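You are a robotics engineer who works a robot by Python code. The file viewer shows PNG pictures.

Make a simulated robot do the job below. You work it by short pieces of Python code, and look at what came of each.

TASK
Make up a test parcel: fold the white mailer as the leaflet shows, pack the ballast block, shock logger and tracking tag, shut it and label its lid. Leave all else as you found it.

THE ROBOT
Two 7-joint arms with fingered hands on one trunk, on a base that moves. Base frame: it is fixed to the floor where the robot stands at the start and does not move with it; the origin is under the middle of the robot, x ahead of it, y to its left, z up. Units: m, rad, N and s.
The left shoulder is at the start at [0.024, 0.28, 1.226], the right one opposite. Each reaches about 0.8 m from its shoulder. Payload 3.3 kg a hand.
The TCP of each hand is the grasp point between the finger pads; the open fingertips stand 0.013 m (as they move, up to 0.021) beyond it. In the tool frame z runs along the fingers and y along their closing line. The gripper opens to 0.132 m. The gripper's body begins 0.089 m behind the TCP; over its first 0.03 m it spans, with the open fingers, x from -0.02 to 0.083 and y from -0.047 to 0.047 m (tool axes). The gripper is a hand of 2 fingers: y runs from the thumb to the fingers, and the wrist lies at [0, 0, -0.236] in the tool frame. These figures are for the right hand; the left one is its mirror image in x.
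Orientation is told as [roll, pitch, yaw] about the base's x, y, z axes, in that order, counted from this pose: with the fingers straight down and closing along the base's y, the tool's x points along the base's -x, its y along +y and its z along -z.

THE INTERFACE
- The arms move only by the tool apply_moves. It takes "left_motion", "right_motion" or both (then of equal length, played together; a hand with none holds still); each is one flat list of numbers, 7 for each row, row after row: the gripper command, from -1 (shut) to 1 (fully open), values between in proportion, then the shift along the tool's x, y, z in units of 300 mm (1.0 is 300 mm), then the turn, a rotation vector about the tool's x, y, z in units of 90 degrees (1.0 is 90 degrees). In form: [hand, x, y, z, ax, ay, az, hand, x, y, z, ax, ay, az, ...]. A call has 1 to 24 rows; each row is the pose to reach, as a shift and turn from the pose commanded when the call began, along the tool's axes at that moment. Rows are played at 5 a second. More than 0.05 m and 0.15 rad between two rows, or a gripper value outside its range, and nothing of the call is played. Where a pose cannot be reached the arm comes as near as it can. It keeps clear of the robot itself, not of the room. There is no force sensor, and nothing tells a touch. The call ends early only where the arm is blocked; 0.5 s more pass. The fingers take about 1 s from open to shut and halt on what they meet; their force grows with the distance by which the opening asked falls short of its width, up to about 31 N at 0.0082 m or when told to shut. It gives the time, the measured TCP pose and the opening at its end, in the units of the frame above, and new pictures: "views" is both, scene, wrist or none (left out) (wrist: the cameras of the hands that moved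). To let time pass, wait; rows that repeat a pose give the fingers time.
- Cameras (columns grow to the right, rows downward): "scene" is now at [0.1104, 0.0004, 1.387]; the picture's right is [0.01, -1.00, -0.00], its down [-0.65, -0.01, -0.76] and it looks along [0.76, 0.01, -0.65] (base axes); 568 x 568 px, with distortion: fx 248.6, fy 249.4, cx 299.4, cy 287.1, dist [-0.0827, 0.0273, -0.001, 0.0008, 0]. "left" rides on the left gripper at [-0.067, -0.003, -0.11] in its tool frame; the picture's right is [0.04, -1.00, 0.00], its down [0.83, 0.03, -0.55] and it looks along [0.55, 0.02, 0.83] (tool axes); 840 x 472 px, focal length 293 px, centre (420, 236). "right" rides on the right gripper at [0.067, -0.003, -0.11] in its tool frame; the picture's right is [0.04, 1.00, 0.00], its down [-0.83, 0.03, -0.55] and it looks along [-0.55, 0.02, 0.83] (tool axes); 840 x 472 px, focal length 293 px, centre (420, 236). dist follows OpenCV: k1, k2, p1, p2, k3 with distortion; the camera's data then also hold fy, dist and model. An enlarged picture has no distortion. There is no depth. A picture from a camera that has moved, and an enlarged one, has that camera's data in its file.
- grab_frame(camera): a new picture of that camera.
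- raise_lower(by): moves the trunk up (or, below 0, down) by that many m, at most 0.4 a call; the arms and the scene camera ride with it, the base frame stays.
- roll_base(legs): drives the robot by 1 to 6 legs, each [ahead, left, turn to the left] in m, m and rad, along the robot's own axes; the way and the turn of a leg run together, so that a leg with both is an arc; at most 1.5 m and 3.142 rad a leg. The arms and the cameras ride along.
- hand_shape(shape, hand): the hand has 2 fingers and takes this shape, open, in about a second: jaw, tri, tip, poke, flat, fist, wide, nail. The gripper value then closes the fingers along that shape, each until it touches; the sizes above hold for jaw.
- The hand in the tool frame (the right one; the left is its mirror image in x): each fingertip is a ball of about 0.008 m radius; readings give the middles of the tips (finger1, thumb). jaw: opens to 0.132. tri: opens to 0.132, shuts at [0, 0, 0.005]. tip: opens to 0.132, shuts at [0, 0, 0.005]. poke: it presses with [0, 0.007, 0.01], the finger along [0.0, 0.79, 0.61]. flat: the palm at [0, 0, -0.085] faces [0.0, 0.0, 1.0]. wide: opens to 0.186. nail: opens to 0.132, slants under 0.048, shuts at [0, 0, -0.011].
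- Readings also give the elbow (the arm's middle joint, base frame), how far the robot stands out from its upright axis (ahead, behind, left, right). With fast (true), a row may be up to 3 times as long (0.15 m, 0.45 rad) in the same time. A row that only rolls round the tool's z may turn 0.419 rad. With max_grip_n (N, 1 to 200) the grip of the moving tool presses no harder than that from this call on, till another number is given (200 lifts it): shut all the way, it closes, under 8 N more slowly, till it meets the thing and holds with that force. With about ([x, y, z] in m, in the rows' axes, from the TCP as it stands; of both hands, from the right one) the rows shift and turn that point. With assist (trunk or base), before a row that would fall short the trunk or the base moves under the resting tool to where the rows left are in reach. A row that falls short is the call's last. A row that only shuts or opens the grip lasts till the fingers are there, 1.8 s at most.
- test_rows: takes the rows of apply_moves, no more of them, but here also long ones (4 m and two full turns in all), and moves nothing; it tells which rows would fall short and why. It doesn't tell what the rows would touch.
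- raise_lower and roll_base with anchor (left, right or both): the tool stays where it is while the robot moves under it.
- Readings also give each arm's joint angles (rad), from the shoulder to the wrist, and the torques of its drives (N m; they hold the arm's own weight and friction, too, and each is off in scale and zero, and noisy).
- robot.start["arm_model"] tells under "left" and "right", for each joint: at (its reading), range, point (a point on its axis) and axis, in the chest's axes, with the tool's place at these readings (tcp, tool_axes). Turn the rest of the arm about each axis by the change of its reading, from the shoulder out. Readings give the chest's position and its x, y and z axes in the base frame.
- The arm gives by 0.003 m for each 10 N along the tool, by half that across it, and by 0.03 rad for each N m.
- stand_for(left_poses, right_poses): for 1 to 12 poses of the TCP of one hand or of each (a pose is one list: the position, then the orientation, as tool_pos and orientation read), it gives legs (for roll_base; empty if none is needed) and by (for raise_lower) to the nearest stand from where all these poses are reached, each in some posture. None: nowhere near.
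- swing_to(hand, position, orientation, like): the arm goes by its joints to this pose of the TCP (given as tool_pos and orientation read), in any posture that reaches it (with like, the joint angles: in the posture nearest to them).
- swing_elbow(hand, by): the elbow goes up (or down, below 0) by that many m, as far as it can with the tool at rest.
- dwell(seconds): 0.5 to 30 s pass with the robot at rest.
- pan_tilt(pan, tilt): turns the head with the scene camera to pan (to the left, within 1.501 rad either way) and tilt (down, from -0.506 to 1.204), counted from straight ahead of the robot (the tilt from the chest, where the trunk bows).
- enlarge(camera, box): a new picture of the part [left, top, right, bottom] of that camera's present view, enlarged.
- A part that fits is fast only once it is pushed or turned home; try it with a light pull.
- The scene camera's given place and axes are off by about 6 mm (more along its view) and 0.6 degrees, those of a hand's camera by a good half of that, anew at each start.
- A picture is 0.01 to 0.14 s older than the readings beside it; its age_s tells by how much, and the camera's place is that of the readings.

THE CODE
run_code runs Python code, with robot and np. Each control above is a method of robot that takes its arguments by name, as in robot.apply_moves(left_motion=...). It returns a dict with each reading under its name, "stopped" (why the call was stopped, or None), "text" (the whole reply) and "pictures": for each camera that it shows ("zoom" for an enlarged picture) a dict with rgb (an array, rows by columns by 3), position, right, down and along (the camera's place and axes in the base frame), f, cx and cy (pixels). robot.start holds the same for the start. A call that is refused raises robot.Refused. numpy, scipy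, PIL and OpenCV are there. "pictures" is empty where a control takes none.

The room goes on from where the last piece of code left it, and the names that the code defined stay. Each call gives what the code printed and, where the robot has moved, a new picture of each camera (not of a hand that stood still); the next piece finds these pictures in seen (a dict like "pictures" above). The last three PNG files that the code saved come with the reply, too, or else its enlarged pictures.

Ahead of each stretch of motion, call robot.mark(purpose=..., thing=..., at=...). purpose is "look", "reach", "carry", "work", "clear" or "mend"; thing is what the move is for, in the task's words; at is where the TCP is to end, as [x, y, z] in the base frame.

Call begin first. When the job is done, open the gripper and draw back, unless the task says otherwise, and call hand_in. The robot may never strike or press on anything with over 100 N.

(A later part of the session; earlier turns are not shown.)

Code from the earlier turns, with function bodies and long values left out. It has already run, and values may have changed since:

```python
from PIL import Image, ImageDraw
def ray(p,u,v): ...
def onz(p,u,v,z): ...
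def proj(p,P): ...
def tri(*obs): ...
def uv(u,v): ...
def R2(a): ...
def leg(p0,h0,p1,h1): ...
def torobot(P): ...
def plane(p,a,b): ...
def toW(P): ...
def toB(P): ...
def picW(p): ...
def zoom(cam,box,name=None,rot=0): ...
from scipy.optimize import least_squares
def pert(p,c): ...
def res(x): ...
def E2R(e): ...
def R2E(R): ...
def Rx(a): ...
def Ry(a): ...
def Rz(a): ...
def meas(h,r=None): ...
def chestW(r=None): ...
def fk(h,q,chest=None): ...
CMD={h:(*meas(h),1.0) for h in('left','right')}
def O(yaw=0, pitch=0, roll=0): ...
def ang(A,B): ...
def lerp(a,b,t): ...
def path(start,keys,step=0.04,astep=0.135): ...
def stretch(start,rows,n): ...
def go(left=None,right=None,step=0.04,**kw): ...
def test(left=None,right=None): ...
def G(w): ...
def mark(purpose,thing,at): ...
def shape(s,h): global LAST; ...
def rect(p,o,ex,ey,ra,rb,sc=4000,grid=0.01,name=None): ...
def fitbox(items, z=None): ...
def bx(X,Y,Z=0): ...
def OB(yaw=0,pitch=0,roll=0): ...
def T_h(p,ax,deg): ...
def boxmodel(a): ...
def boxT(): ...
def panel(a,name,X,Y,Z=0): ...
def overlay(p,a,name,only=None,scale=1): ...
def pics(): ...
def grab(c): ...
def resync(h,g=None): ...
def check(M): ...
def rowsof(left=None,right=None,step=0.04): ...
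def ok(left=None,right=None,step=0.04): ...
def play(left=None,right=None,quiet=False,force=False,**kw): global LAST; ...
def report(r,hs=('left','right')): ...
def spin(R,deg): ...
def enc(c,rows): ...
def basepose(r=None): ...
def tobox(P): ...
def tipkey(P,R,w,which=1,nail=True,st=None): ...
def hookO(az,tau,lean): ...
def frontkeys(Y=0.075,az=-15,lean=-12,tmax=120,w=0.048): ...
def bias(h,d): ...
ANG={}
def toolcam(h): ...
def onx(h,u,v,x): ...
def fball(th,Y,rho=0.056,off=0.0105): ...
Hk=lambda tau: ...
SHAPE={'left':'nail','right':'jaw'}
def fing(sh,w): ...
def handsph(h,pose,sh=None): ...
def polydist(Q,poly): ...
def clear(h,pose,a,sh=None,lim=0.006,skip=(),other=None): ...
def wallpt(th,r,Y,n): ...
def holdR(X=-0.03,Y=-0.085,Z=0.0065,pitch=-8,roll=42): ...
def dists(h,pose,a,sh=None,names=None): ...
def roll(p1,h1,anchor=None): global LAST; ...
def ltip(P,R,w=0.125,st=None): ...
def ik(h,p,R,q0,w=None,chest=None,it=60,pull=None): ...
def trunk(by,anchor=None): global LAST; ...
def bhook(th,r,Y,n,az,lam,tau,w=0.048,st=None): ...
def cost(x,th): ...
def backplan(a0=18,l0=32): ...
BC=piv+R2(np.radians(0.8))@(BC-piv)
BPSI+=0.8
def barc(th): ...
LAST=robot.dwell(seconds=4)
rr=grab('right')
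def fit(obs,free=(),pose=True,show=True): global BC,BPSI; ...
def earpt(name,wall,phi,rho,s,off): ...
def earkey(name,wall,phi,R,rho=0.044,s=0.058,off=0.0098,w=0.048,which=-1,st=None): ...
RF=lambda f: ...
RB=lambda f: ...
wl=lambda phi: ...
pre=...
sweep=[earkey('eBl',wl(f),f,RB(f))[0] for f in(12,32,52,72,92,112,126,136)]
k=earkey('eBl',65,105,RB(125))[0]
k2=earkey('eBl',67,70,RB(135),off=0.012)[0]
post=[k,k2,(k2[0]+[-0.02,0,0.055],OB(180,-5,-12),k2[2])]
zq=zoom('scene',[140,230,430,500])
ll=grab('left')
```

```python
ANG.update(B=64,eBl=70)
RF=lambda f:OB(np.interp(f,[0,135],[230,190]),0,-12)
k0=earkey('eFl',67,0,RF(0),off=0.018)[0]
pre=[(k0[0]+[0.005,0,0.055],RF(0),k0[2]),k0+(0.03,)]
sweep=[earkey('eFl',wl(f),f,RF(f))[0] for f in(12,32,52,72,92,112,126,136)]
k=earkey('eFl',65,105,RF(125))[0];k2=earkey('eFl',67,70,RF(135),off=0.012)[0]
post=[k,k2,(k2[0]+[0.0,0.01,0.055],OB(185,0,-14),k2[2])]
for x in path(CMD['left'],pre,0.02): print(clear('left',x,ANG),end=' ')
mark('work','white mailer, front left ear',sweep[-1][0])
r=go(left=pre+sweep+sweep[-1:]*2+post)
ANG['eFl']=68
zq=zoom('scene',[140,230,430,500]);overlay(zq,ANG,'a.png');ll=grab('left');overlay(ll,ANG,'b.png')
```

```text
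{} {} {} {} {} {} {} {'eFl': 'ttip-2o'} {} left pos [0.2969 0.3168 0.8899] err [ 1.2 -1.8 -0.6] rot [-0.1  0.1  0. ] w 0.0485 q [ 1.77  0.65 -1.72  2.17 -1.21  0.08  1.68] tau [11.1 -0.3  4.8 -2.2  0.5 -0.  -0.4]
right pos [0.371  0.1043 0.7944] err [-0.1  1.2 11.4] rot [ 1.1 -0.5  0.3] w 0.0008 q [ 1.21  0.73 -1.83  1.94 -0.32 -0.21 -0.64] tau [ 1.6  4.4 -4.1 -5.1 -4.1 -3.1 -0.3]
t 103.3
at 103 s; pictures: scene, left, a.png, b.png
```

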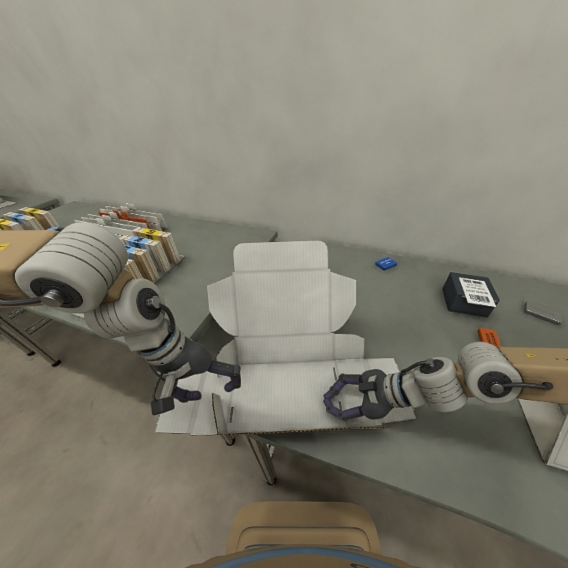

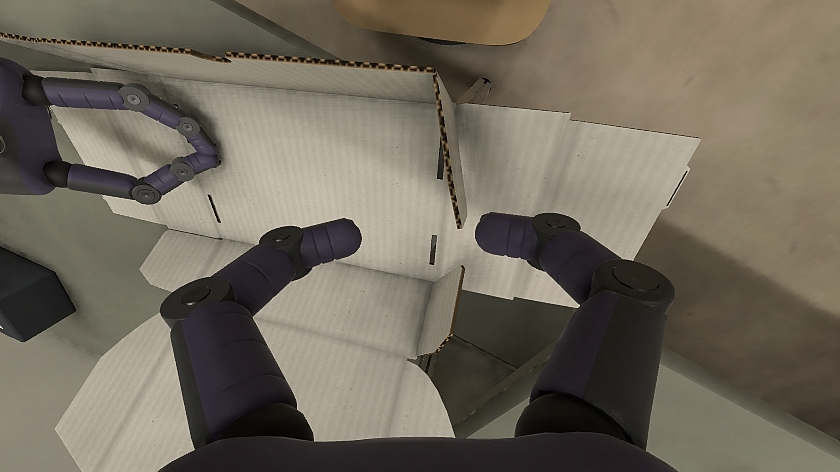

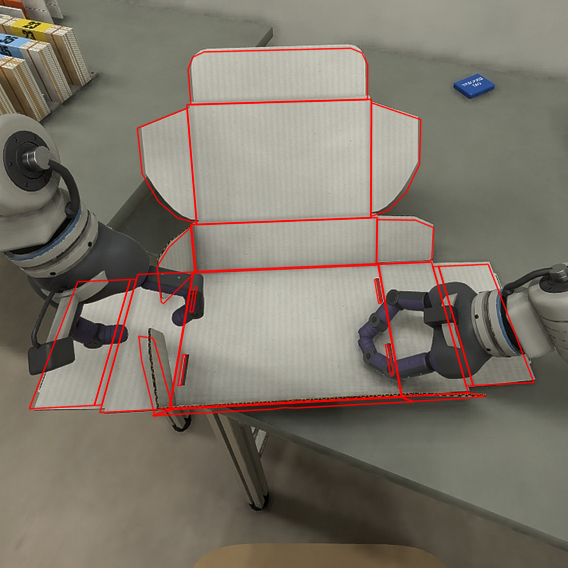

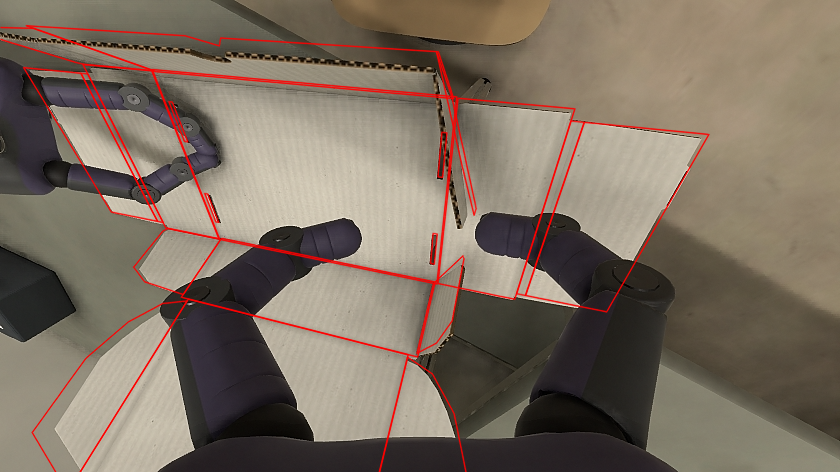

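```python
fit([(zq,29,408,'Il',-.0764,.279),(zq,534,381,'Ir',-.0764,-.279),(zq,181,385,'base',-.0604,.1203),(zq,377,278,'base',.0604,-.1203),(ll,432,264,'base',.0604,.1203),(ll,433,235,'base',.0265,.1203),(ll,217,222,'base',.0604,-.1203),(ll,209,195,'base',.0265,-.1203),
 (ll,700,138,'Il',-.0764,.279),(ll,434,70,'F',-.156,.1245),(ll,230,54,'F',-.156,.011),(ll,459,227,'eFl',-.138,.2017),(zq,149,331,'eFl',-.138,.2017),(ll,418,358,'B',.156,.1245),(ll,452,333,'eBl',.138,.2017),
 (zq,188,104,'L',.3165,.116),(zq,369,96,'L',.3165,-.116),(zq,486,397,'eFr',-.138,-.2017)],['B','L','F','eBl','eFl'])
def side(O_,R_,I_,d,off=0.0098):
    a=np.radians([O_,O_+R_,O_+R_+I_]);u=np.c_[np.cos(a),np.sin(a)]
    return np.array([0.1275,-0.0015])+0.074*u[0]+0.008*u[1]+d*u[2]+off*np.array([u[2][1],-u[2][0]])
def sidekey(Pw,tau,w,sy=1,X=0.,az=0.,st=None):
    # working digit is the inner one; left hand: finger (yaw 180), right hand: finger (yaw 0)
    R=Rz(BPSI+sy*az)@O(180 if sy>0 else 0,0,-sy*tau)
    return tipkey(bx(X,sy*Pw[0],Pw[1]),R,w,1,False,st)
def two(Pw,Po):
    v=np.array(Po)-Pw;return np.degrees(np.arctan2(-v[1],v[0])),np.linalg.norm(v)-0.0165
def rollplan(sy,n):
    K=[]
    for O_,tau,w,d,az,X in[(8,54,.132,.050,20,-.015),(20,52,.132,.048,18,-.012),(33,49,.128,.046,14,-.008),(46,46,.12,.045,10,-.004),(58,42,.11,.045,5,0),(70,39,.095,.045,0,0),(81,38,.078,.045,0,0)]:
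        K.append(({'O'+n:O_,'R'+n:.455*O_,'I'+n:.386*O_},sidekey(side(O_,.455*O_,.386*O_,d),tau,w,sy,X,az)))
    for g,Zo in[(166,.052),(184,.050),(202,.048),(220,.044),(238,.038),(254,.033)]:
        R_=(g-90)*np.interp(g,[166,270],[.54,.5]);I_=g-90-R_;Pw=side(90,R_,I_,.045);tau,w=two(Pw,[.1375,Zo])
        K.append(({'O'+n:90,'R'+n:R_,'I'+n:I_},sidekey(Pw,tau,w,sy)))
    return K
SHAPE['left']='jaw'
K=rollplan(1,'l')
pre=[sidekey([0.255,0.09],35,.132,1,-.02,15),sidekey([0.303,0.015],52,.132,1,-.02,20),sidekey([0.302,-0.017],55,.132,1,-.02,20,st=0.02),sidekey([0.262,-0.017],55,.132,1,-.018,20,st=0.02)]
hr=holdR(-0.025,-0.088,0.014,0,46)
for x in path((CMD['left'][0],CMD['left'][1],1),pre,0.03): print(clear('left',x,ANG),end=' ')
for a,k in K:
    aa=dict(ANG);aa.update(a)
    if a['Ol']>60: aa.update(eBl=88,eFl=88)
    print('\n',{q:round(v) for q,v in a.items()},'w',round((k[2]+1)*66),clear('left',k,aa,other=hr),end='')
print('\n',clear('right',hr,dict(F=90,B=90),skip=('base','table')))
print(ok(pre+[k for _,k in K]))
```

```text
BC [0.3732 0.2015] yaw 12.96 {'B': 58.6, 'L': 1.4, 'F': 69.6, 'eBl': 68.3, 'eFl': 74.2} res [1.3 1.1 1.2 1.5 0.7 1.1 1.9 0.8 1.4 1.6 1.8 2.1 1.  0.9 0.1 1.5 1.7 3.2] 
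cam [[ 2.5 -0.  -0.3  4.5  2.5 -2.2]
 [-2.5  0.   2.8  2.6 -0.5  0.1]]
{} {} {} {} {} {} {} {} {} {} {} {} {} {} {'Il': 'fd+3o'} {'Il': 'fm-3o'} 
 {'Ol': 8, 'Rl': 4, 'Il': 3} w 132 {'Il': 'fm-4o'}
 {'Ol': 20, 'Rl': 9, 'Il': 8} w 132 {'Il': 'ftip-0o'}
 {'Ol': 33, 'Rl': 15, 'Il': 13} w 128 {'Il': 'ftip-0o'}
 {'Ol': 46, 'Rl': 21, 'Il': 18} w 120 {'Il': 'ftip-0o'}
 {'Ol': 58, 'Rl': 26, 'Il': 22} w 110 {'Il': 'ftip-0o'}
 {'Ol': 70, 'Rl': 32, 'Il': 27} w 95 {'Il': 'ftip-0o'}
 {'Ol': 81, 'Rl': 37, 'Il': 31} w 78 {'Il': 'ftip+0o'}
 {'Ol': 90, 'Rl': 41, 'Il': 35} w 57 {'Ol': 'ttip+0o', 'Il': 'ftip+0o'}
 {'Ol': 90, 'Rl': 50, 'Il': 44} w 54 {'Ol': 'ttip+0o', 'Il': 'ftip+0o'}
 {'Ol': 90, 'Rl': 59, 'Il': 53} w 49 {'Ol': 'ttip+0o', 'Il': 'ftip+0o'}
 {'Ol': 90, 'Rl': 68, 'Il': 62} w 43 {'Ol': 'ttip+0o', 'Il': 'ftip+0o'}
 {'Ol': 90, 'Rl': 76, 'Il': 72} w 34 {'Ol': 'ttip-0o', 'Il': 'ftip+0o'}
 {'Ol': 90, 'Rl': 83, 'Il': 81} w 23 {'Ol': 'ttip-0o', 'Il': 'ftip-0o'}
 {}
True
at 103 s; pictures: scene
```

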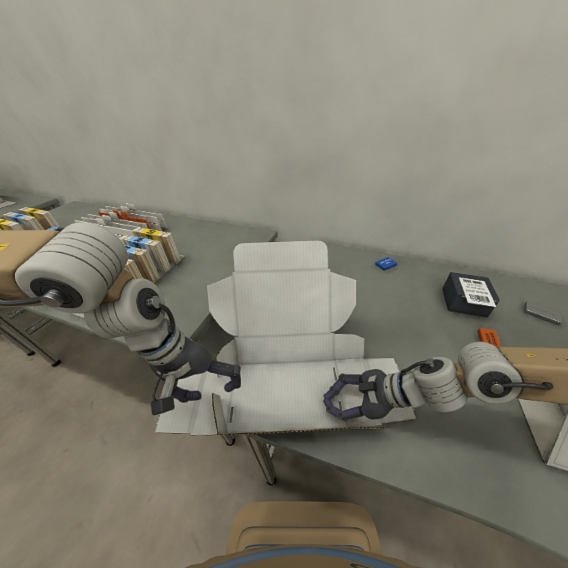

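```python
pre=[sidekey([0.255,0.09],35,.132,1,-.02,15),sidekey([0.303,0.015],52,.132,1,-.02,20),sidekey([0.302,-0.021],55,.132,1,-.02,20,st=0.02),sidekey([0.263,-0.020],55,.132,1,-.018,20,st=0.02)]
mark('reach','white mailer, left side wall',pre[-1][0])
shape('jaw','left')
RH=OB(90,0,46)
go(pre,[(CMD['right'][0]+[0,0,0.001],RH,-1)])
mark('work','white mailer, left side wall',K[6][1][0])
r=go(left=[k for _,k in K[:7]])
ANG.update(K[6][0])
zq=zoom('scene',[160,300,320,460]);overlay(zq,ANG,'a.png');ll=grab('left');rr=grab('right');Image.fromarray(rr['rgb']).save('b.png')
```

```text
left pos [0.2711 0.4932 0.7035] err [-0.3  0.4  0.2] rot [-0.   0.2  0.1] w 0.1318 q [ 0.88  1.18 -1.96  1.38  0.16  0.66  0.82] tau [ 7.1  7.6  2.9 -0.7  0.8  0.5 -0.3]
right pos [0.3737 0.106  0.7944] err [ 2.6  2.8 10.4] rot [ 0.9 -0.4  0.1] w 0.0008 q [ 1.31  0.63 -1.83  1.7  -0.5   0.19 -0.63] tau [ 0.7  0.5 -4.4 -1.9 -4.  -2.2 -0.4]
t 107.6  
left pos [0.3424 0.3399 0.8664] err [0.9 0.2 0.2] rot [ 0.  -0.1 -0.2] w 0.0805 q [ 1.59  0.96 -1.82  1.92 -0.76  0.25  1.06] tau [10.4 -0.5  5.9 -0.6  1.4  0.4 -0.3]
right pos [0.3737 0.106  0.7944] err [ 2.6  2.8 10.4] rot [ 0.9 -0.4  0.3] w 0.0008 q [ 1.3   0.63 -1.83  1.69 -0.49  0.19 -0.63] tau [ 1.4  1.  -4.5 -1.3 -4.  -2.2 -0.3]
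t 109.9
at 110 s; pictures: scene, right, left, a.png, b.png
```

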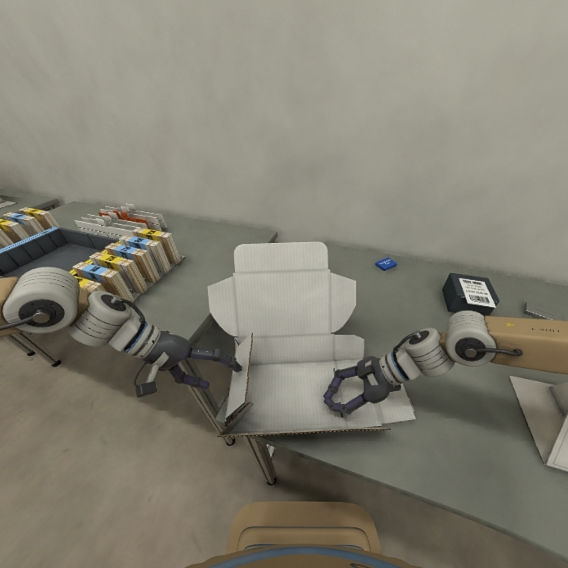

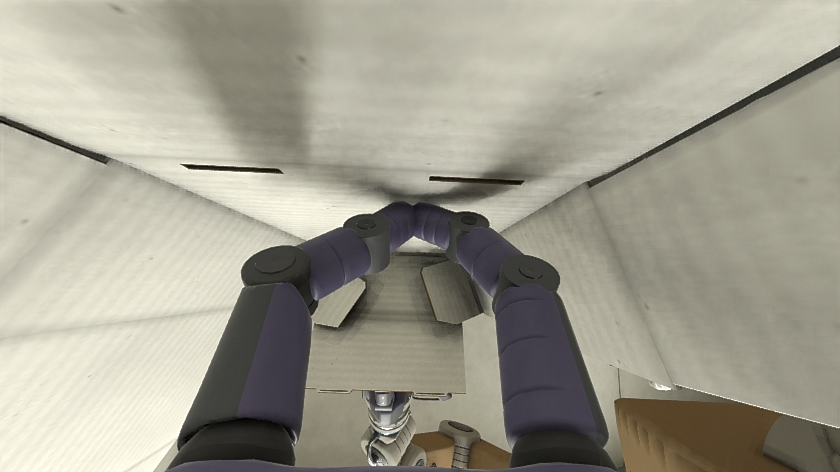

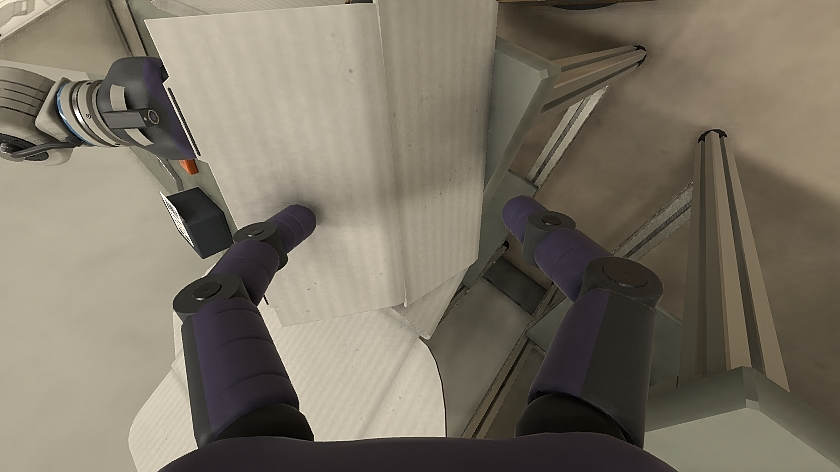

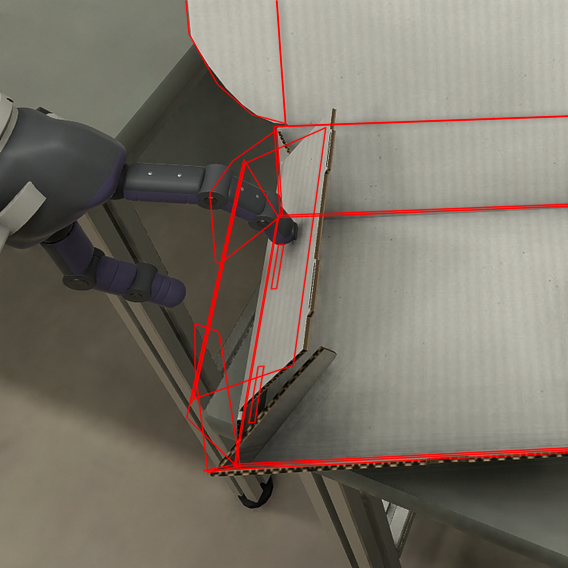

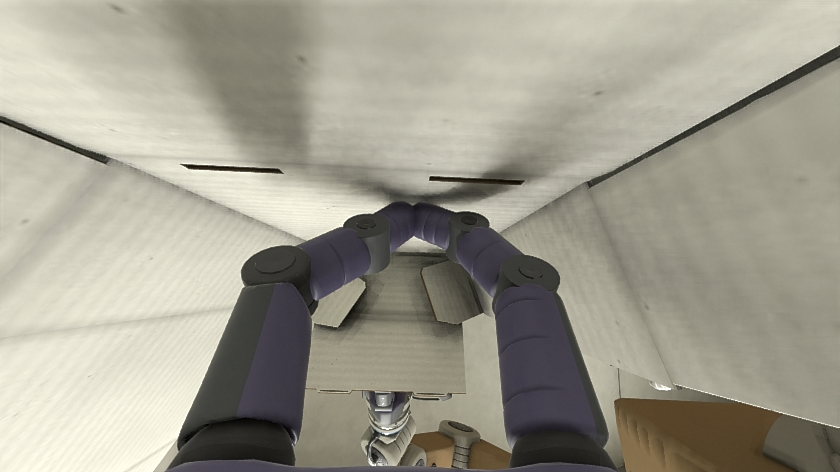

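```python
ANG.update(Ol=100,Rl=15,Il=12,eFl=125,eBl=125)
zr=zoom('right',[280,240,520,410],'b.png')
fit([(zq,305,349,'Il',-.0764,.279),(zq,334,109,'Il',.0764,.279),(ll,145,20,'Il',-.0764,.279),(ll,406,305,'Ol',.0837,.2015,-.003),(ll,480,257,'Ol',.0837,.1275,-.003),(rr,465,393,'Il',-.0764,.279),
 (zq,325,348,'eFl',-.138,.2017),(rr,436,321,'eFl',-.138,.2017),(rr,338,326,'eBl',.138,.2017),(rr,366,281,'eBl',.09,.2017),(rr,421,269,'eFl',-.09,.2017),(zq,207,472,'F',-.156,.1245),(ll,427,339,'B',.156,.1245,-.003),
 (rr,184,166,'base',.0604,-.1203),(rr,281,171,'base',.0265,-.1203),(rr,430,179,'base',-.0265,-.1203),(rr,522,182,'base',-.0604,-.1203)],['Ol','Rl','Il','eFl','eBl','F','B'],pose=False)
overlay(zq,ANG,'a.png');overlay(rr,ANG,'c.png')
```

```text
BC [0.3732 0.2015] yaw 12.96 {'Ol': 102.2, 'Rl': -24.2, 'Il': 50.1, 'eFl': 131.2, 'eBl': 115.6, 'F': 71.2, 'B': 62.2} res [0.5 0.5 1.  0.4 2.3 0.2 2.  2.  2.3 1.9 2.1 2.  2.2 0.6 0.4 0.2 0.8] 
cam [[ 0.6  2.2 -1.2  3.8 -0.  -0.7]
 [ 0.   1.4 -0.   0.4 -2.8 -0.3]
 [-2.3 -1.1 -1.6 -5.1 -0.3  3.3]]
at 111 s; pictures: b.png, a.png, c.png
```

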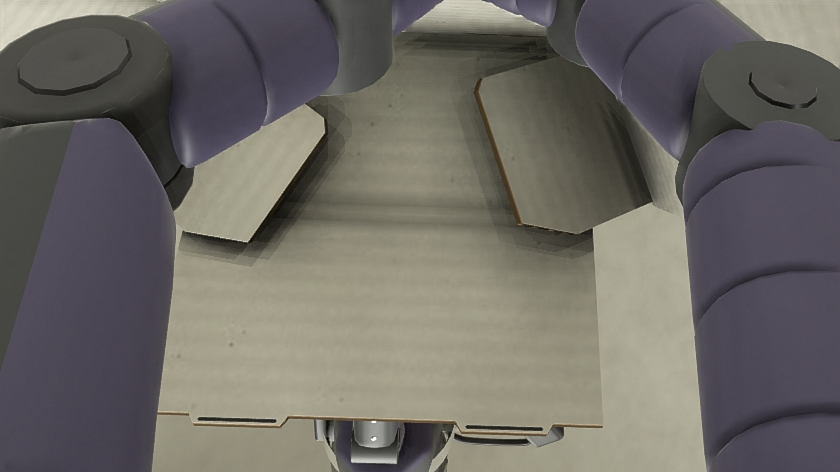

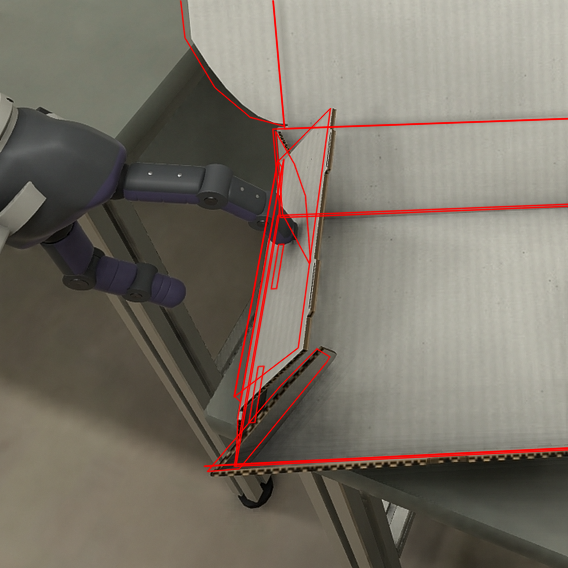

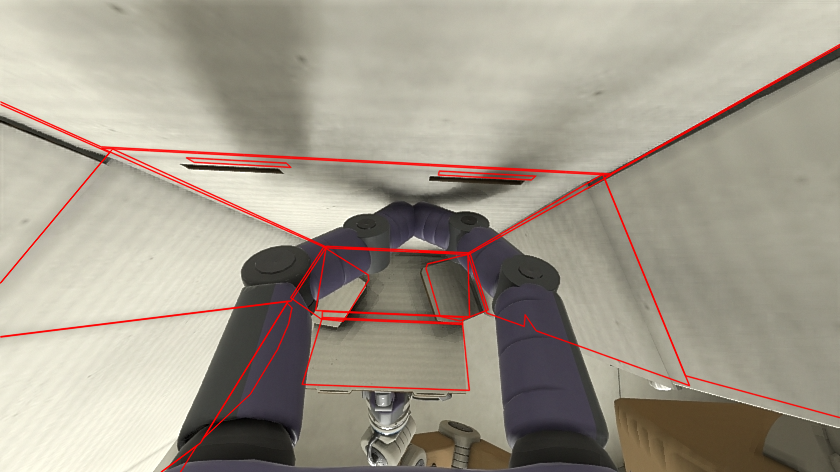

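```python
def pol(r_,a_): return np.array([0.1275+r_*np.cos(np.radians(a_)),r_*np.sin(np.radians(a_))])
def pinchkey(P,sig,w,sy=1,X=0.,pitch=0,st=None):
    R=Rz(BPSI)@O(180 if sy>0 else 0,pitch,-sy*(90-sig));k=(bx(X,sy*P[0],P[1])-R[:,2]*0.004,R,G(w))
    return k if st is None else k+(st,)
lk=[sidekey(pol(0.11,a_),38,0.078,1,-0.005,0) for a_ in(86,68,52)]+[sidekey(pol(0.135,44),36,0.07,1,-0.01),sidekey(pol(0.178,46),34,0.06,1,-0.01),pinchkey(pol(0.178,55),58,0.055,1,-0.01)]
mark('mend','white mailer, left inner wall',lk[-1][0])
r=go(left=lk)
ANG.update(Ol=51,Rl=4,Il=4,eFl=74,eBl=68)
zq=zoom('scene',[130,290,320,480]);overlay(zq,ANG,'a.png');ll=grab('left');rr=grab('right');overlay(ll,ANG,'b.png');overlay(rr,ANG,'c.png')
```

```text
left pos [0.3127 0.4268 0.9312] err [1.2 1.7 1. ] rot [-0.1  0.1  0.3] w 0.0553 q [ 1.83  1.16 -1.78  1.97 -1.07  0.42  0.98] tau [ 9.2 -0.7  5.5 -1.7  0.8  0.4 -0.3]
right pos [0.3737 0.106  0.7944] err [ 2.6  2.8 10.4] rot [ 1.  -0.5  0.2] w 0.0008 q [ 1.3   0.63 -1.83  1.69 -0.49  0.19 -0.63] tau [ 1.6  1.2 -4.4 -1.4 -4.  -2.3 -0.3]
t 113.0
at 113 s; pictures: scene, left, a.png, b.png, c.png
```

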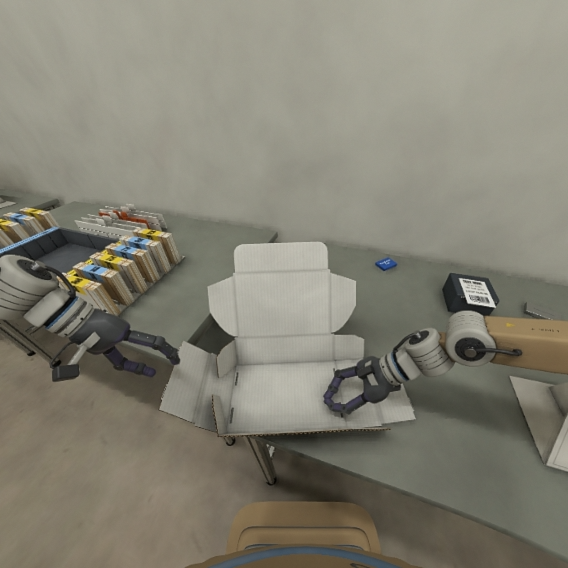

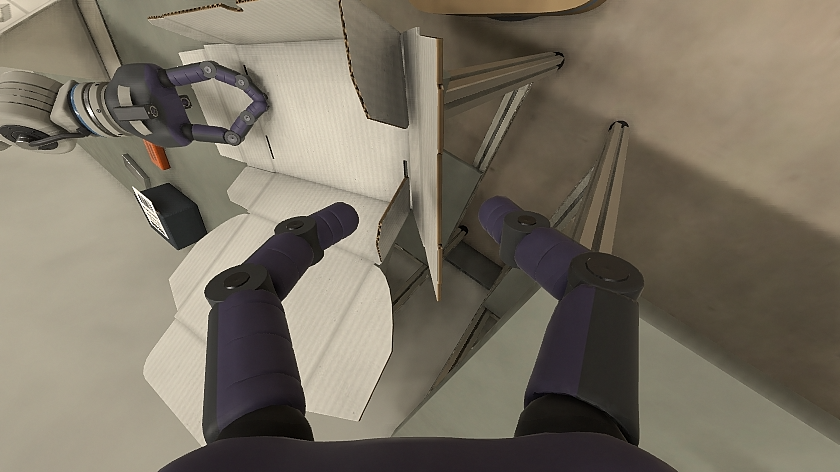

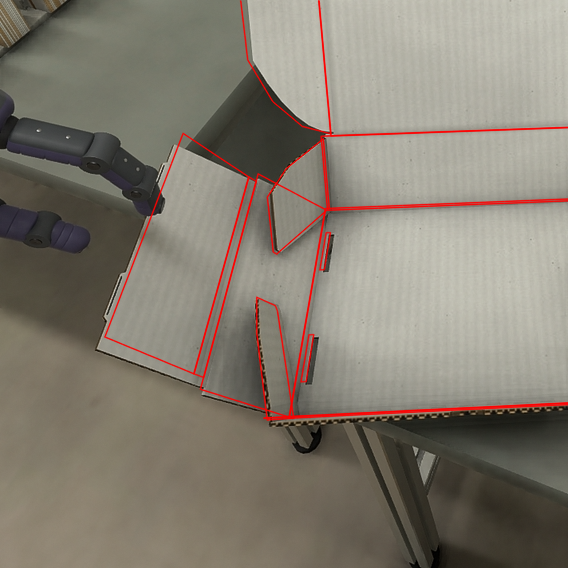

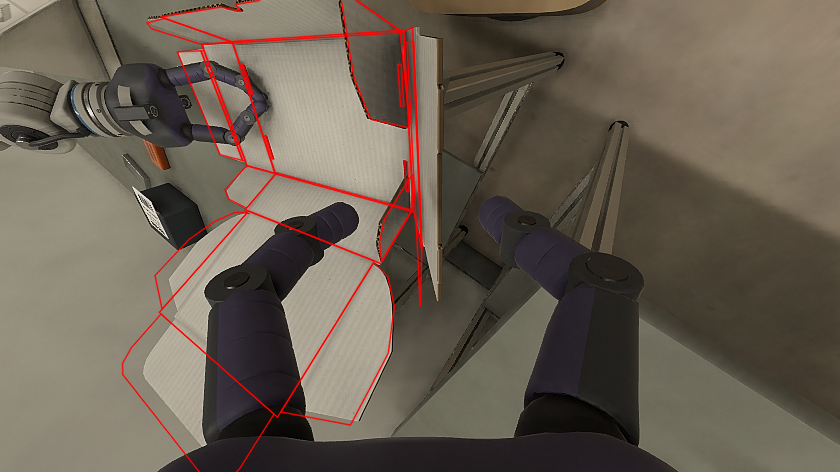

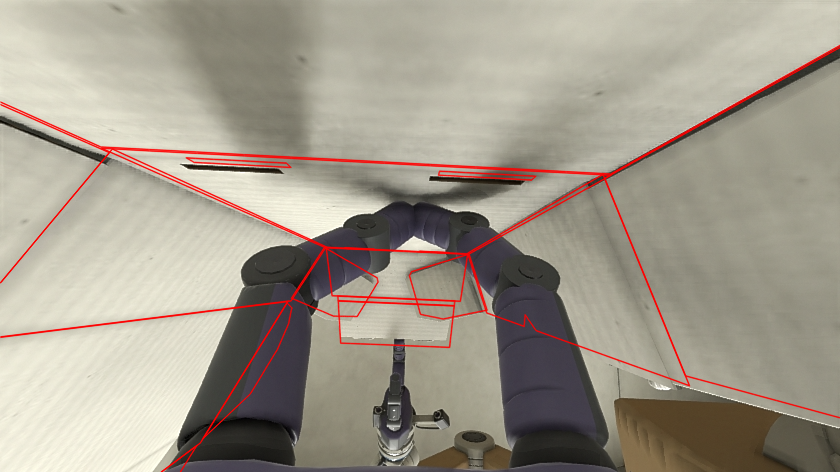

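```python
fit([(zq,96,349,'Il',-.0764,.279),(zq,178,146,'Il',.0764,.279),(zq,202,394,'Ol',-.0837,.2015),(ll,441,38,'Il',-.0764,.279),(ll,438,301,'Il',.0764,.279),(ll,416,29,'Ol',-.0837,.2015),(zq,313,384,'base',-.0604,.1203),(zq,331,234,'base',.0604,.1203),(ll,405,161,'base',.0265,.1203),(ll,273,158,'base',.0604,-.1203)],['Ol','Il'])
o0=ANG['Ol'];t0=ANG['Rl']+ANG['Il']
def curl(o,t,sig,w=0,sy=1,d=0.056,X=-0.005,st=None): return pinchkey(side(o,t*.53,t*.47,d,0),sig,w,sy,X,0,st)
grip=[curl(o0,t0,o0+t0,0.04),curl(o0,t0,o0+t0,0.0),curl(o0,t0,o0+t0,0.0)]
for smax in(115,108,100):
    cur=[curl(o0+(35-o0)*f,t0+(103-t0)*f,(o0+t0+8)+(smax-o0-t0-8)*min(1,f*1.15)) for f in(0.15,0.3,0.45,0.6,0.75,0.88,1)]
    if ok(grip+cur): break
print(smax)
mark('work','white mailer, left inner wall',cur[-1][0])
go(left=grip,max_grip_n=16)
r=go(left=cur)
ANG.update(Ol=35,Rl=55,Il=48)
zq=zoom('scene',[130,290,320,480]);overlay(zq,ANG,'a.png');ll=grab('left');rr=grab('right');overlay(ll,ANG,'b.png');overlay(rr,ANG,'c.png')
```

```text
BC [0.3742 0.1982] yaw 13.09 {'Ol': 47.6, 'Il': -1.2} res [0.8 2.1 1.1 1.  0.8 1.  2.1 2.1 0.9 0.4] 
cam [[ 0.3  0.4  1.5  2.9 -0.9 -1.8]
 [-0.3 -0.4  1.3 -3.4  0.9  1.5]]
115
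left pos [0.3208 0.4129 0.8847] err [ 1.5  0.7 -1.8] rot [-0.1  0.1 -0.1] w 0.0001 q [ 1.63  1.16 -1.81  1.88 -0.86  0.43  0.87] tau [10.   0.9  5.8 -1.5  0.8  0.4 -0.3]
right pos [0.3737 0.1061 0.7944] err [ 2.6  3.  10.4] rot [ 1.  -0.5  0.2] w 0.0008 q [ 1.3   0.63 -1.83  1.69 -0.49  0.19 -0.63] tau [ 1.2  1.1 -4.5 -1.9 -4.  -2.3 -0.3]
t 115.7  
left pos [0.3385 0.338  0.8738] err [ 2.  -0.2  2.8] rot [ 0.6 -0.3  0.3] w 0.0 q [ 1.99 -0.18 -2.26  1.57 -1.28  0.45  1.64] tau [10.9  2.3  3.8 -2.6  0.6  0.4 -0.3]
right pos [0.3736 0.1059 0.7944] err [ 2.5  2.8 10.4] rot [ 1.1 -0.5  0.2] w 0.0008 q [ 1.31  0.63 -1.83  1.7  -0.49  0.19 -0.63] tau [ 1.5  2.6 -5.  -2.3 -4.4 -2.6 -0.3]
t 118.9
at 119 s; pictures: scene, left, a.png, b.png, c.png
```

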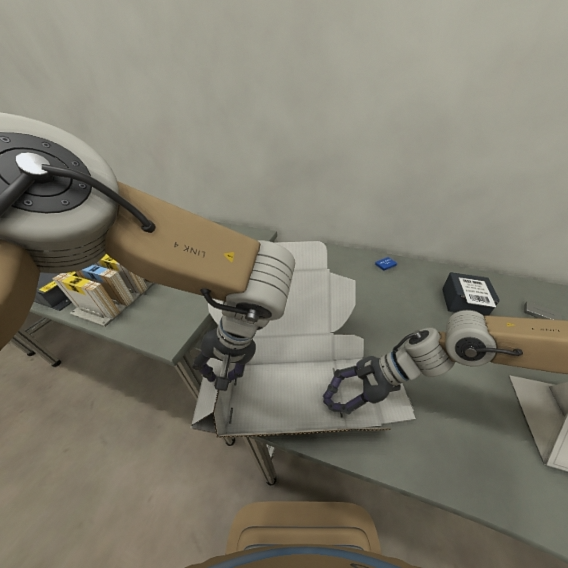

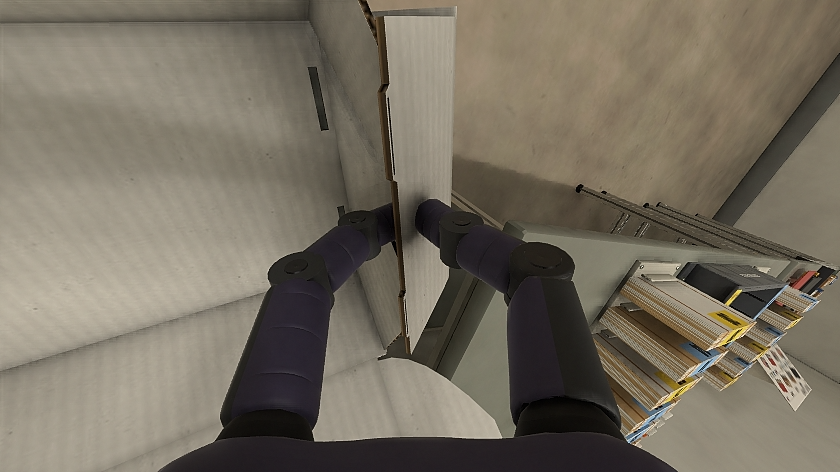

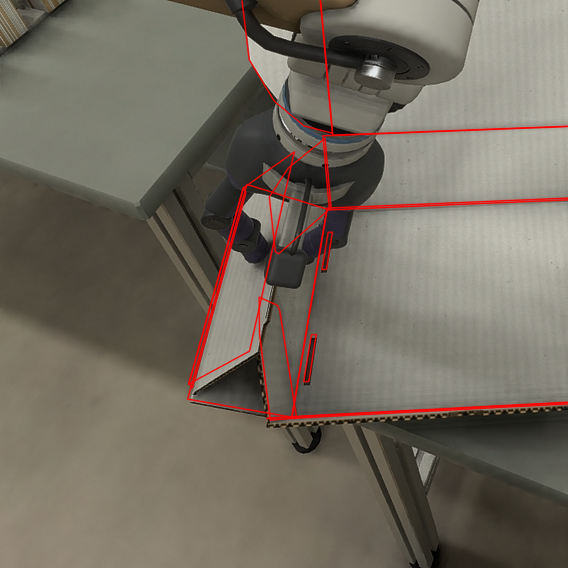

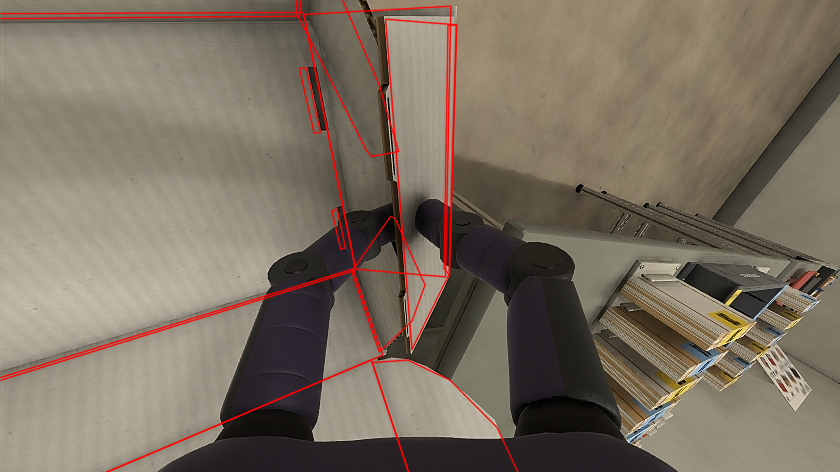

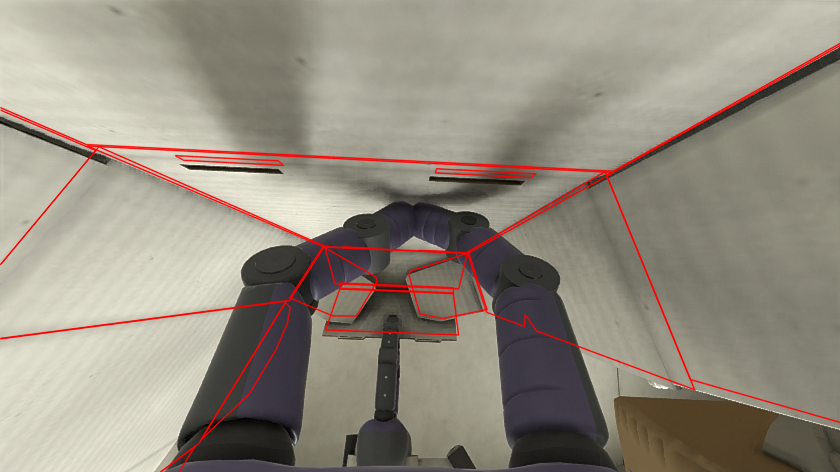

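```python
lk=[curl(40,85,110),curl(45,62,102),curl(47,55,100,0.03),curl(47,55,95,0.05,d=0.10),sidekey([0.195,0.158],18,0.07,1,0),sidekey([0.203,0.112],30,0.085,1,0)]
mark('reach','white mailer, left inner wall',lk[-1][0])
r=go(left=lk,max_grip_n=200)
ANG.update(Ol=47,Rl=28,Il=24)
zq=zoom('scene',[130,290,320,480]);overlay(zq,ANG,'a.png');ll=grab('left');rr=grab('right');overlay(ll,ANG,'b.png');overlay(rr,ANG,'c.png')
```

```text
left pos [0.3173 0.4431 0.8693] err [-0.4  2.1 -2.8] rot [-0.   0.3 -0. ] w 0.0823 q [ 1.9   1.08 -2.15  1.88 -0.83  0.39  0.91] tau [10.3 -1.4  5.  -1.4  0.7  0.2 -0.3]
right pos [0.3735 0.1061 0.7944] err [ 2.5  2.9 10.4] rot [ 0.8 -0.5  0.2] w 0.0008 q [ 1.31  0.63 -1.83  1.7  -0.49  0.19 -0.63] tau [ 0.8  0.8 -4.4 -2.2 -3.9 -2.2 -0.3]
t 121.6
at 122 s; pictures: scene, left, a.png, b.png, c.png
```

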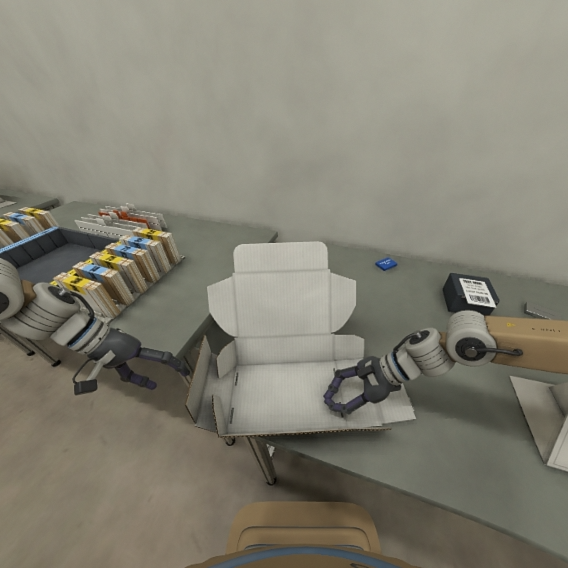

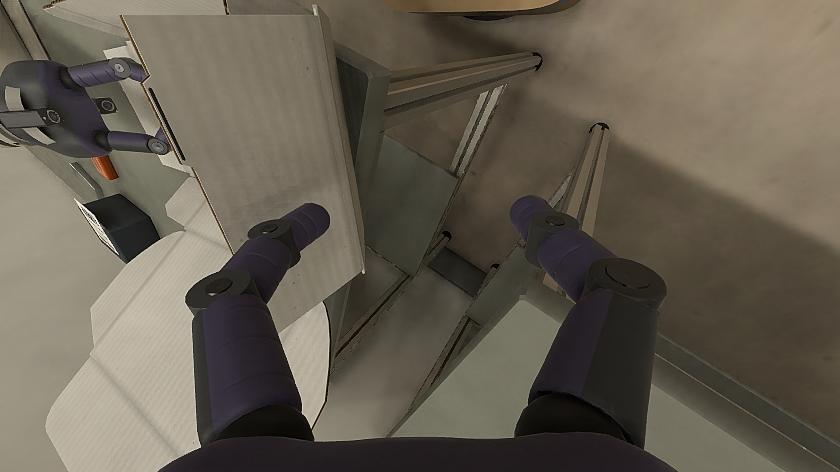

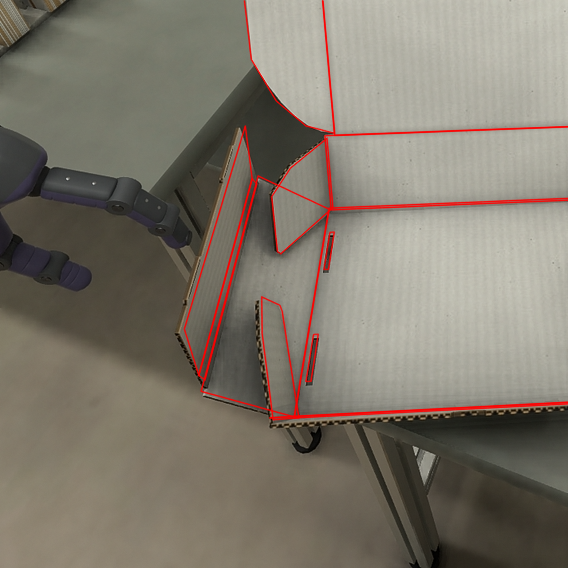

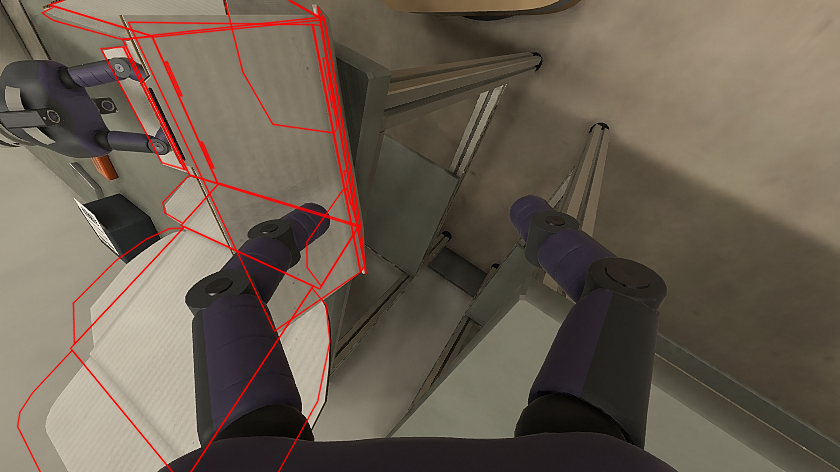

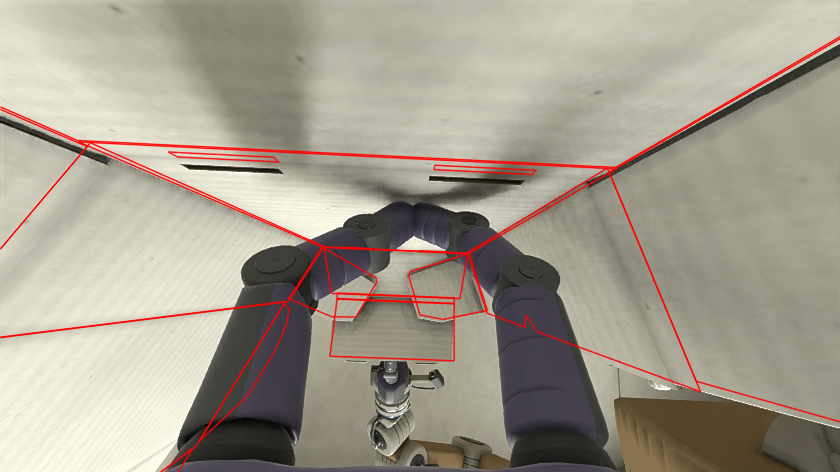

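```python
def skey(o,t,d,tau=None,w=None,Zo=None,sy=1,off=0.0095,Yo=0.1375,X=0.):
    Pw=side(o,t*.53,t*.47,d,off)
    if Zo is not None: tau,w=two(Pw,[Yo,Zo])
    return sidekey(Pw,tau,w,sy,X)
lk=[skey(50,51,.052,32,.085),skey(59,58,.052,34,.085),skey(68,66,.052,35,.083),skey(76,75,.052,35,.078),skey(83,86,.052,32,.070)]
mark('work','white mailer, left inner wall',lk[-1][0])
r=go(left=lk)
ANG.update(Ol=83,Rl=46,Il=40,eFl=88,eBl=88)
zq=zoom('scene',[170,310,320,460]);overlay(zq,ANG,'a.png');ll=grab('left');rr=grab('right');zoom('right',[280,240,520,375],'b.png')
```

```text
left pos [0.3475 0.3155 0.8611] err [ 0.9 -1.   1.2] rot [-0.2 -0.1  0.1] w 0.0594 q [ 1.78  0.79 -2.05  1.96 -0.66  0.18  1.24] tau [10.9 -1.2  4.8 -1.5  1.   0.1 -0.4]
right pos [0.3735 0.1061 0.7944] err [ 2.5  2.9 10.4] rot [ 0.9 -0.4  0.2] w 0.0008 q [ 1.31  0.63 -1.82  1.7  -0.5   0.19 -0.62] tau [ 1.4  1.4 -4.6 -1.4 -4.2 -2.3 -0.3]
t 123.0
at 124 s; pictures: scene, left, a.png, b.png
```

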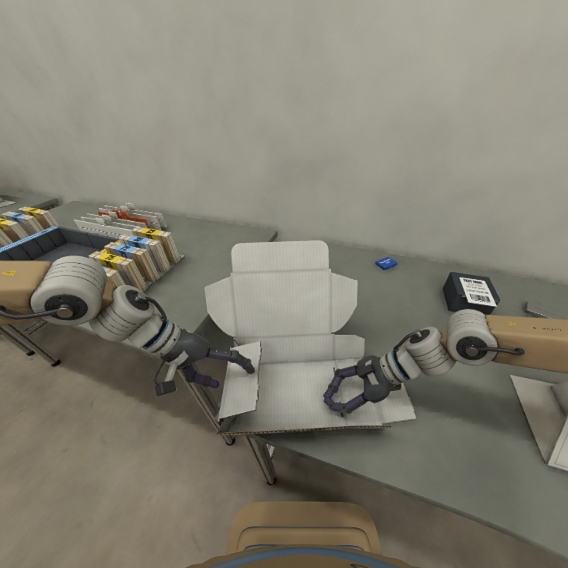

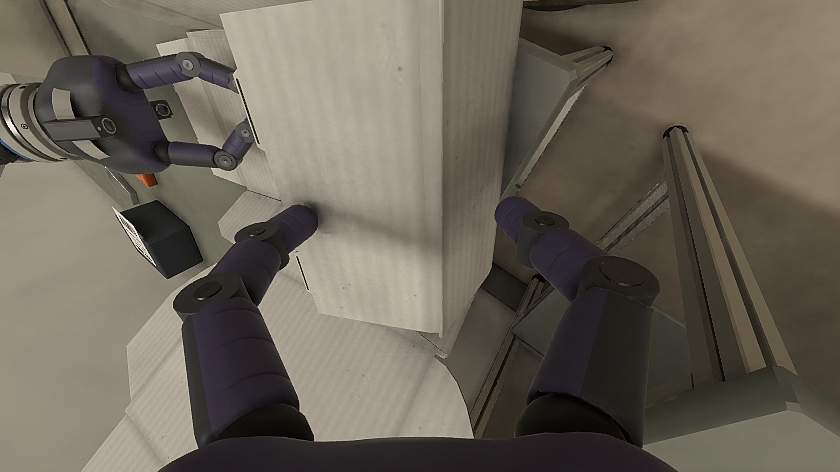

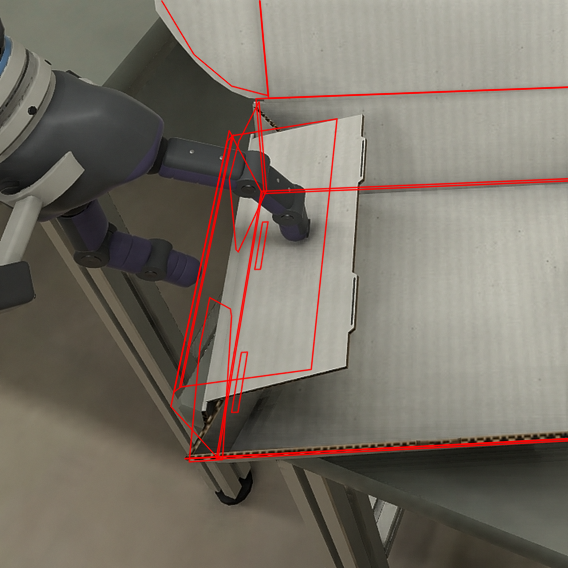

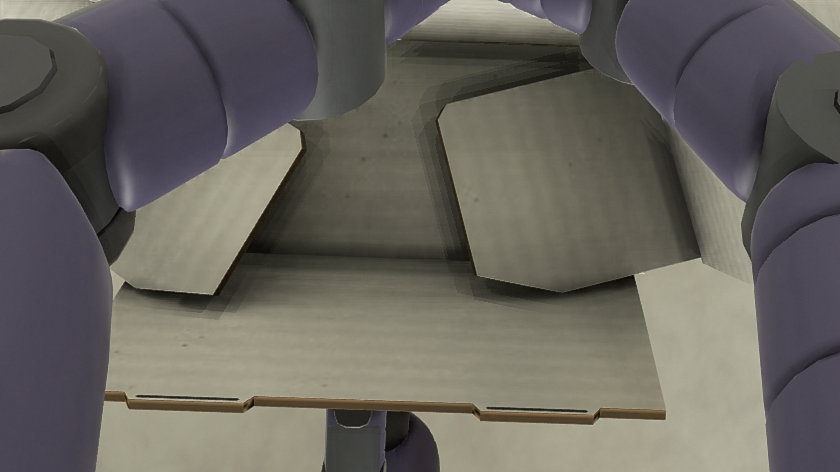

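```python
zr=zoom('right',[280,240,520,375])
ANG.update(Ol=95,Rl=38,Il=33,eFl=105,eBl=105)
fit([(zq,347,368,'Il',-.0764,.279),(zq,363,115,'Il',.0764,.279),(ll,220,13,'Il',-.0764,.279,-.003),(ll,319,313,'Il',.0764,.279,-.003),(ll,441,337,'Ol',.0837,.2015,-.003),(ll,491,268,'Ol',.0837,.1275,-.003),(zr,665,411,'Il',-.0764,.279),
 (zr,477,276,'eFl',-.138,.2017),(zr,564,292,'eFl',-.150,.1765),(zr,438,120,'eFl',-.09,.2017),(zr,214,294,'eBl',.138,.2017),(zr,302,148,'eBl',.09,.2017),(zr,701,258,'F',-.156,.1245),(zq,187,459,'F',-.156,.1245),(ll,444,357,'B',.156,.1245,-.003),(zq,206,411,'Ol',-.0837,.2015),
 (rr,184,166,'base',.0604,-.1203),(rr,281,171,'base',.0265,-.1203),(rr,430,179,'base',-.0265,-.1203),(rr,522,182,'base',-.0604,-.1203)],['Ol','Il','eFl','eBl','F','B'],pose=False)
overlay(zq,ANG,'a.png');overlay(zr,ANG,'c.png')
p,R=meas('left');print([tobox(p+R@np.array(t)) for t in LAST['left_fingertips']],LAST['left_fingertips'])
for n,s in(('eFl',-1),('eBl',1)): print(n,tobox(panel(ANG,n,s*.138,.2017)),tobox(panel(ANG,n,s*.150,.1765)))
```

```text
BC [0.3742 0.1982] yaw 13.09 {'Ol': 94.0, 'Il': 31.8, 'eFl': 107.9, 'eBl': 111.3, 'F': 72.7, 'B': 63.0} res [2.  0.2 0.7 1.5 1.7 1.4 0.5 0.2 0.4 0.7 0.4 0.4 1.7 2.2 2.1 0.6 0.5 0.4 0.4 0.9] 
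cam [[ 1.2  2.7 -0.9  2.7 -2.2  2.5]
 [ 2.  -2.1  1.4  1.4 -1.1  0.3]
 [-2.  -1.3 -2.1 -2.1  1.5  4.5]
 [ 0.4 -5.5 -1.6 -1.5 -0.1 -0.2]]
[array([0.0009, 0.086 , 0.0964]), array([0.0004, 0.1507, 0.0545])] [[0.0002, 0.0376, 0.0045], [-0.0002, -0.0394, 0.0054]]
eFl [-0.0307  0.0994  0.0713] [-0.0571  0.1071  0.0756]
eBl [0.0452 0.095  0.0786] [0.0715 0.1042 0.0786]
at 124 s; pictures: a.png, c.png
```

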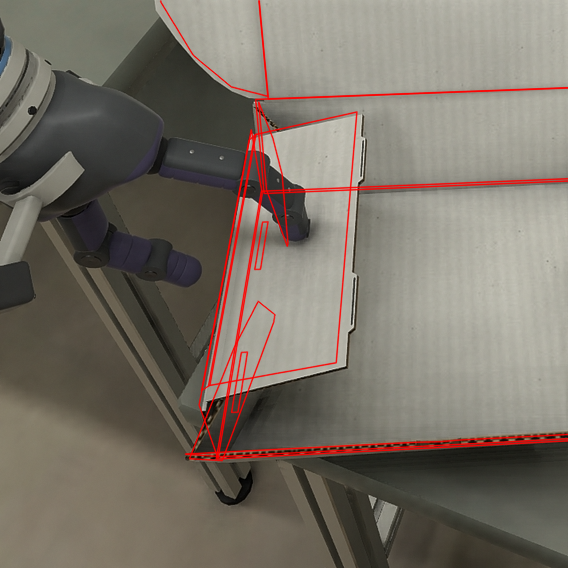

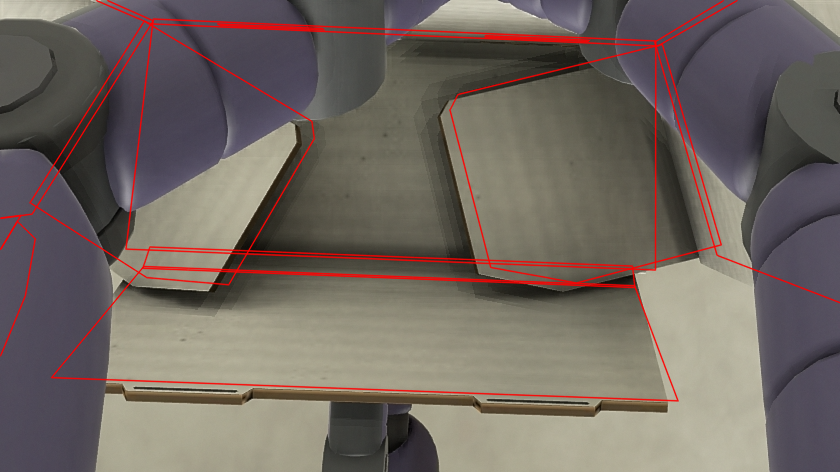

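```python
lk=[skey(92,t,d,Zo=Zo,Yo=0.136) for t,d,Zo in[(84,.036,.054),(96,.037,.054),(108,.038,.053),(120,.039,.051),(132,.040,.048),(144,.041,.044)]]
mark('work','white mailer, left inner wall',lk[-1][0])
r=go(left=lk)
ANG.update(Ol=91,Rl=75,Il=68,eFl=92,eBl=92,F=88,B=88)
zq=zoom('scene',[170,310,320,460]);overlay(zq,ANG,'a.png');ll=grab('left');rr=grab('right');zr=zoom('right',[280,220,520,355],'b.png')
p,R=meas('left');print([tobox(p+R@np.array(t)) for t in LAST['left_fingertips']],LAST['left_fingertips'])
```

```text
left pos [0.3556 0.3015 0.8592] err [ 6.6 -4.8 28.5] rot [-1.6 -0.8  0.1] w 0.0265 q [ 1.9   0.27 -2.03  1.8  -1.08  0.18  1.57] tau [ 5.1 -1.6  2.2 -1.3  2.2 -0.4 -0.2]
right pos [0.3758 0.107  0.7949] err [ 4.7  3.8 10.9] rot [ 1.5 -0.7  0. ] w 0.0002 q [ 1.31  0.63 -1.82  1.7  -0.5   0.19 -0.63] tau [ 9.2 -0.2  3.9  1.3  0.2 -0.1 -0.3]
t 126.5 stopped in row 7 (left hand): the arm was blocked; the commanded pose is now the measured one {'stopped in row 7 (left hand)': 'the arm was blocked; the commanded pose is now the measured one'}
Traceback (most recent call last):
  File "code82", line 4, in <module>
    r=go(left=lk)
  File "code17", line 52, in go
    return play(left and path(CMD['left'],left,step),right and path(CMD['right'],right,step),**kw)
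  File "code32", line 30, in play
    raise RuntimeError('ended early')
RuntimeError: ended early
at 127 s; pictures: scene, left
```

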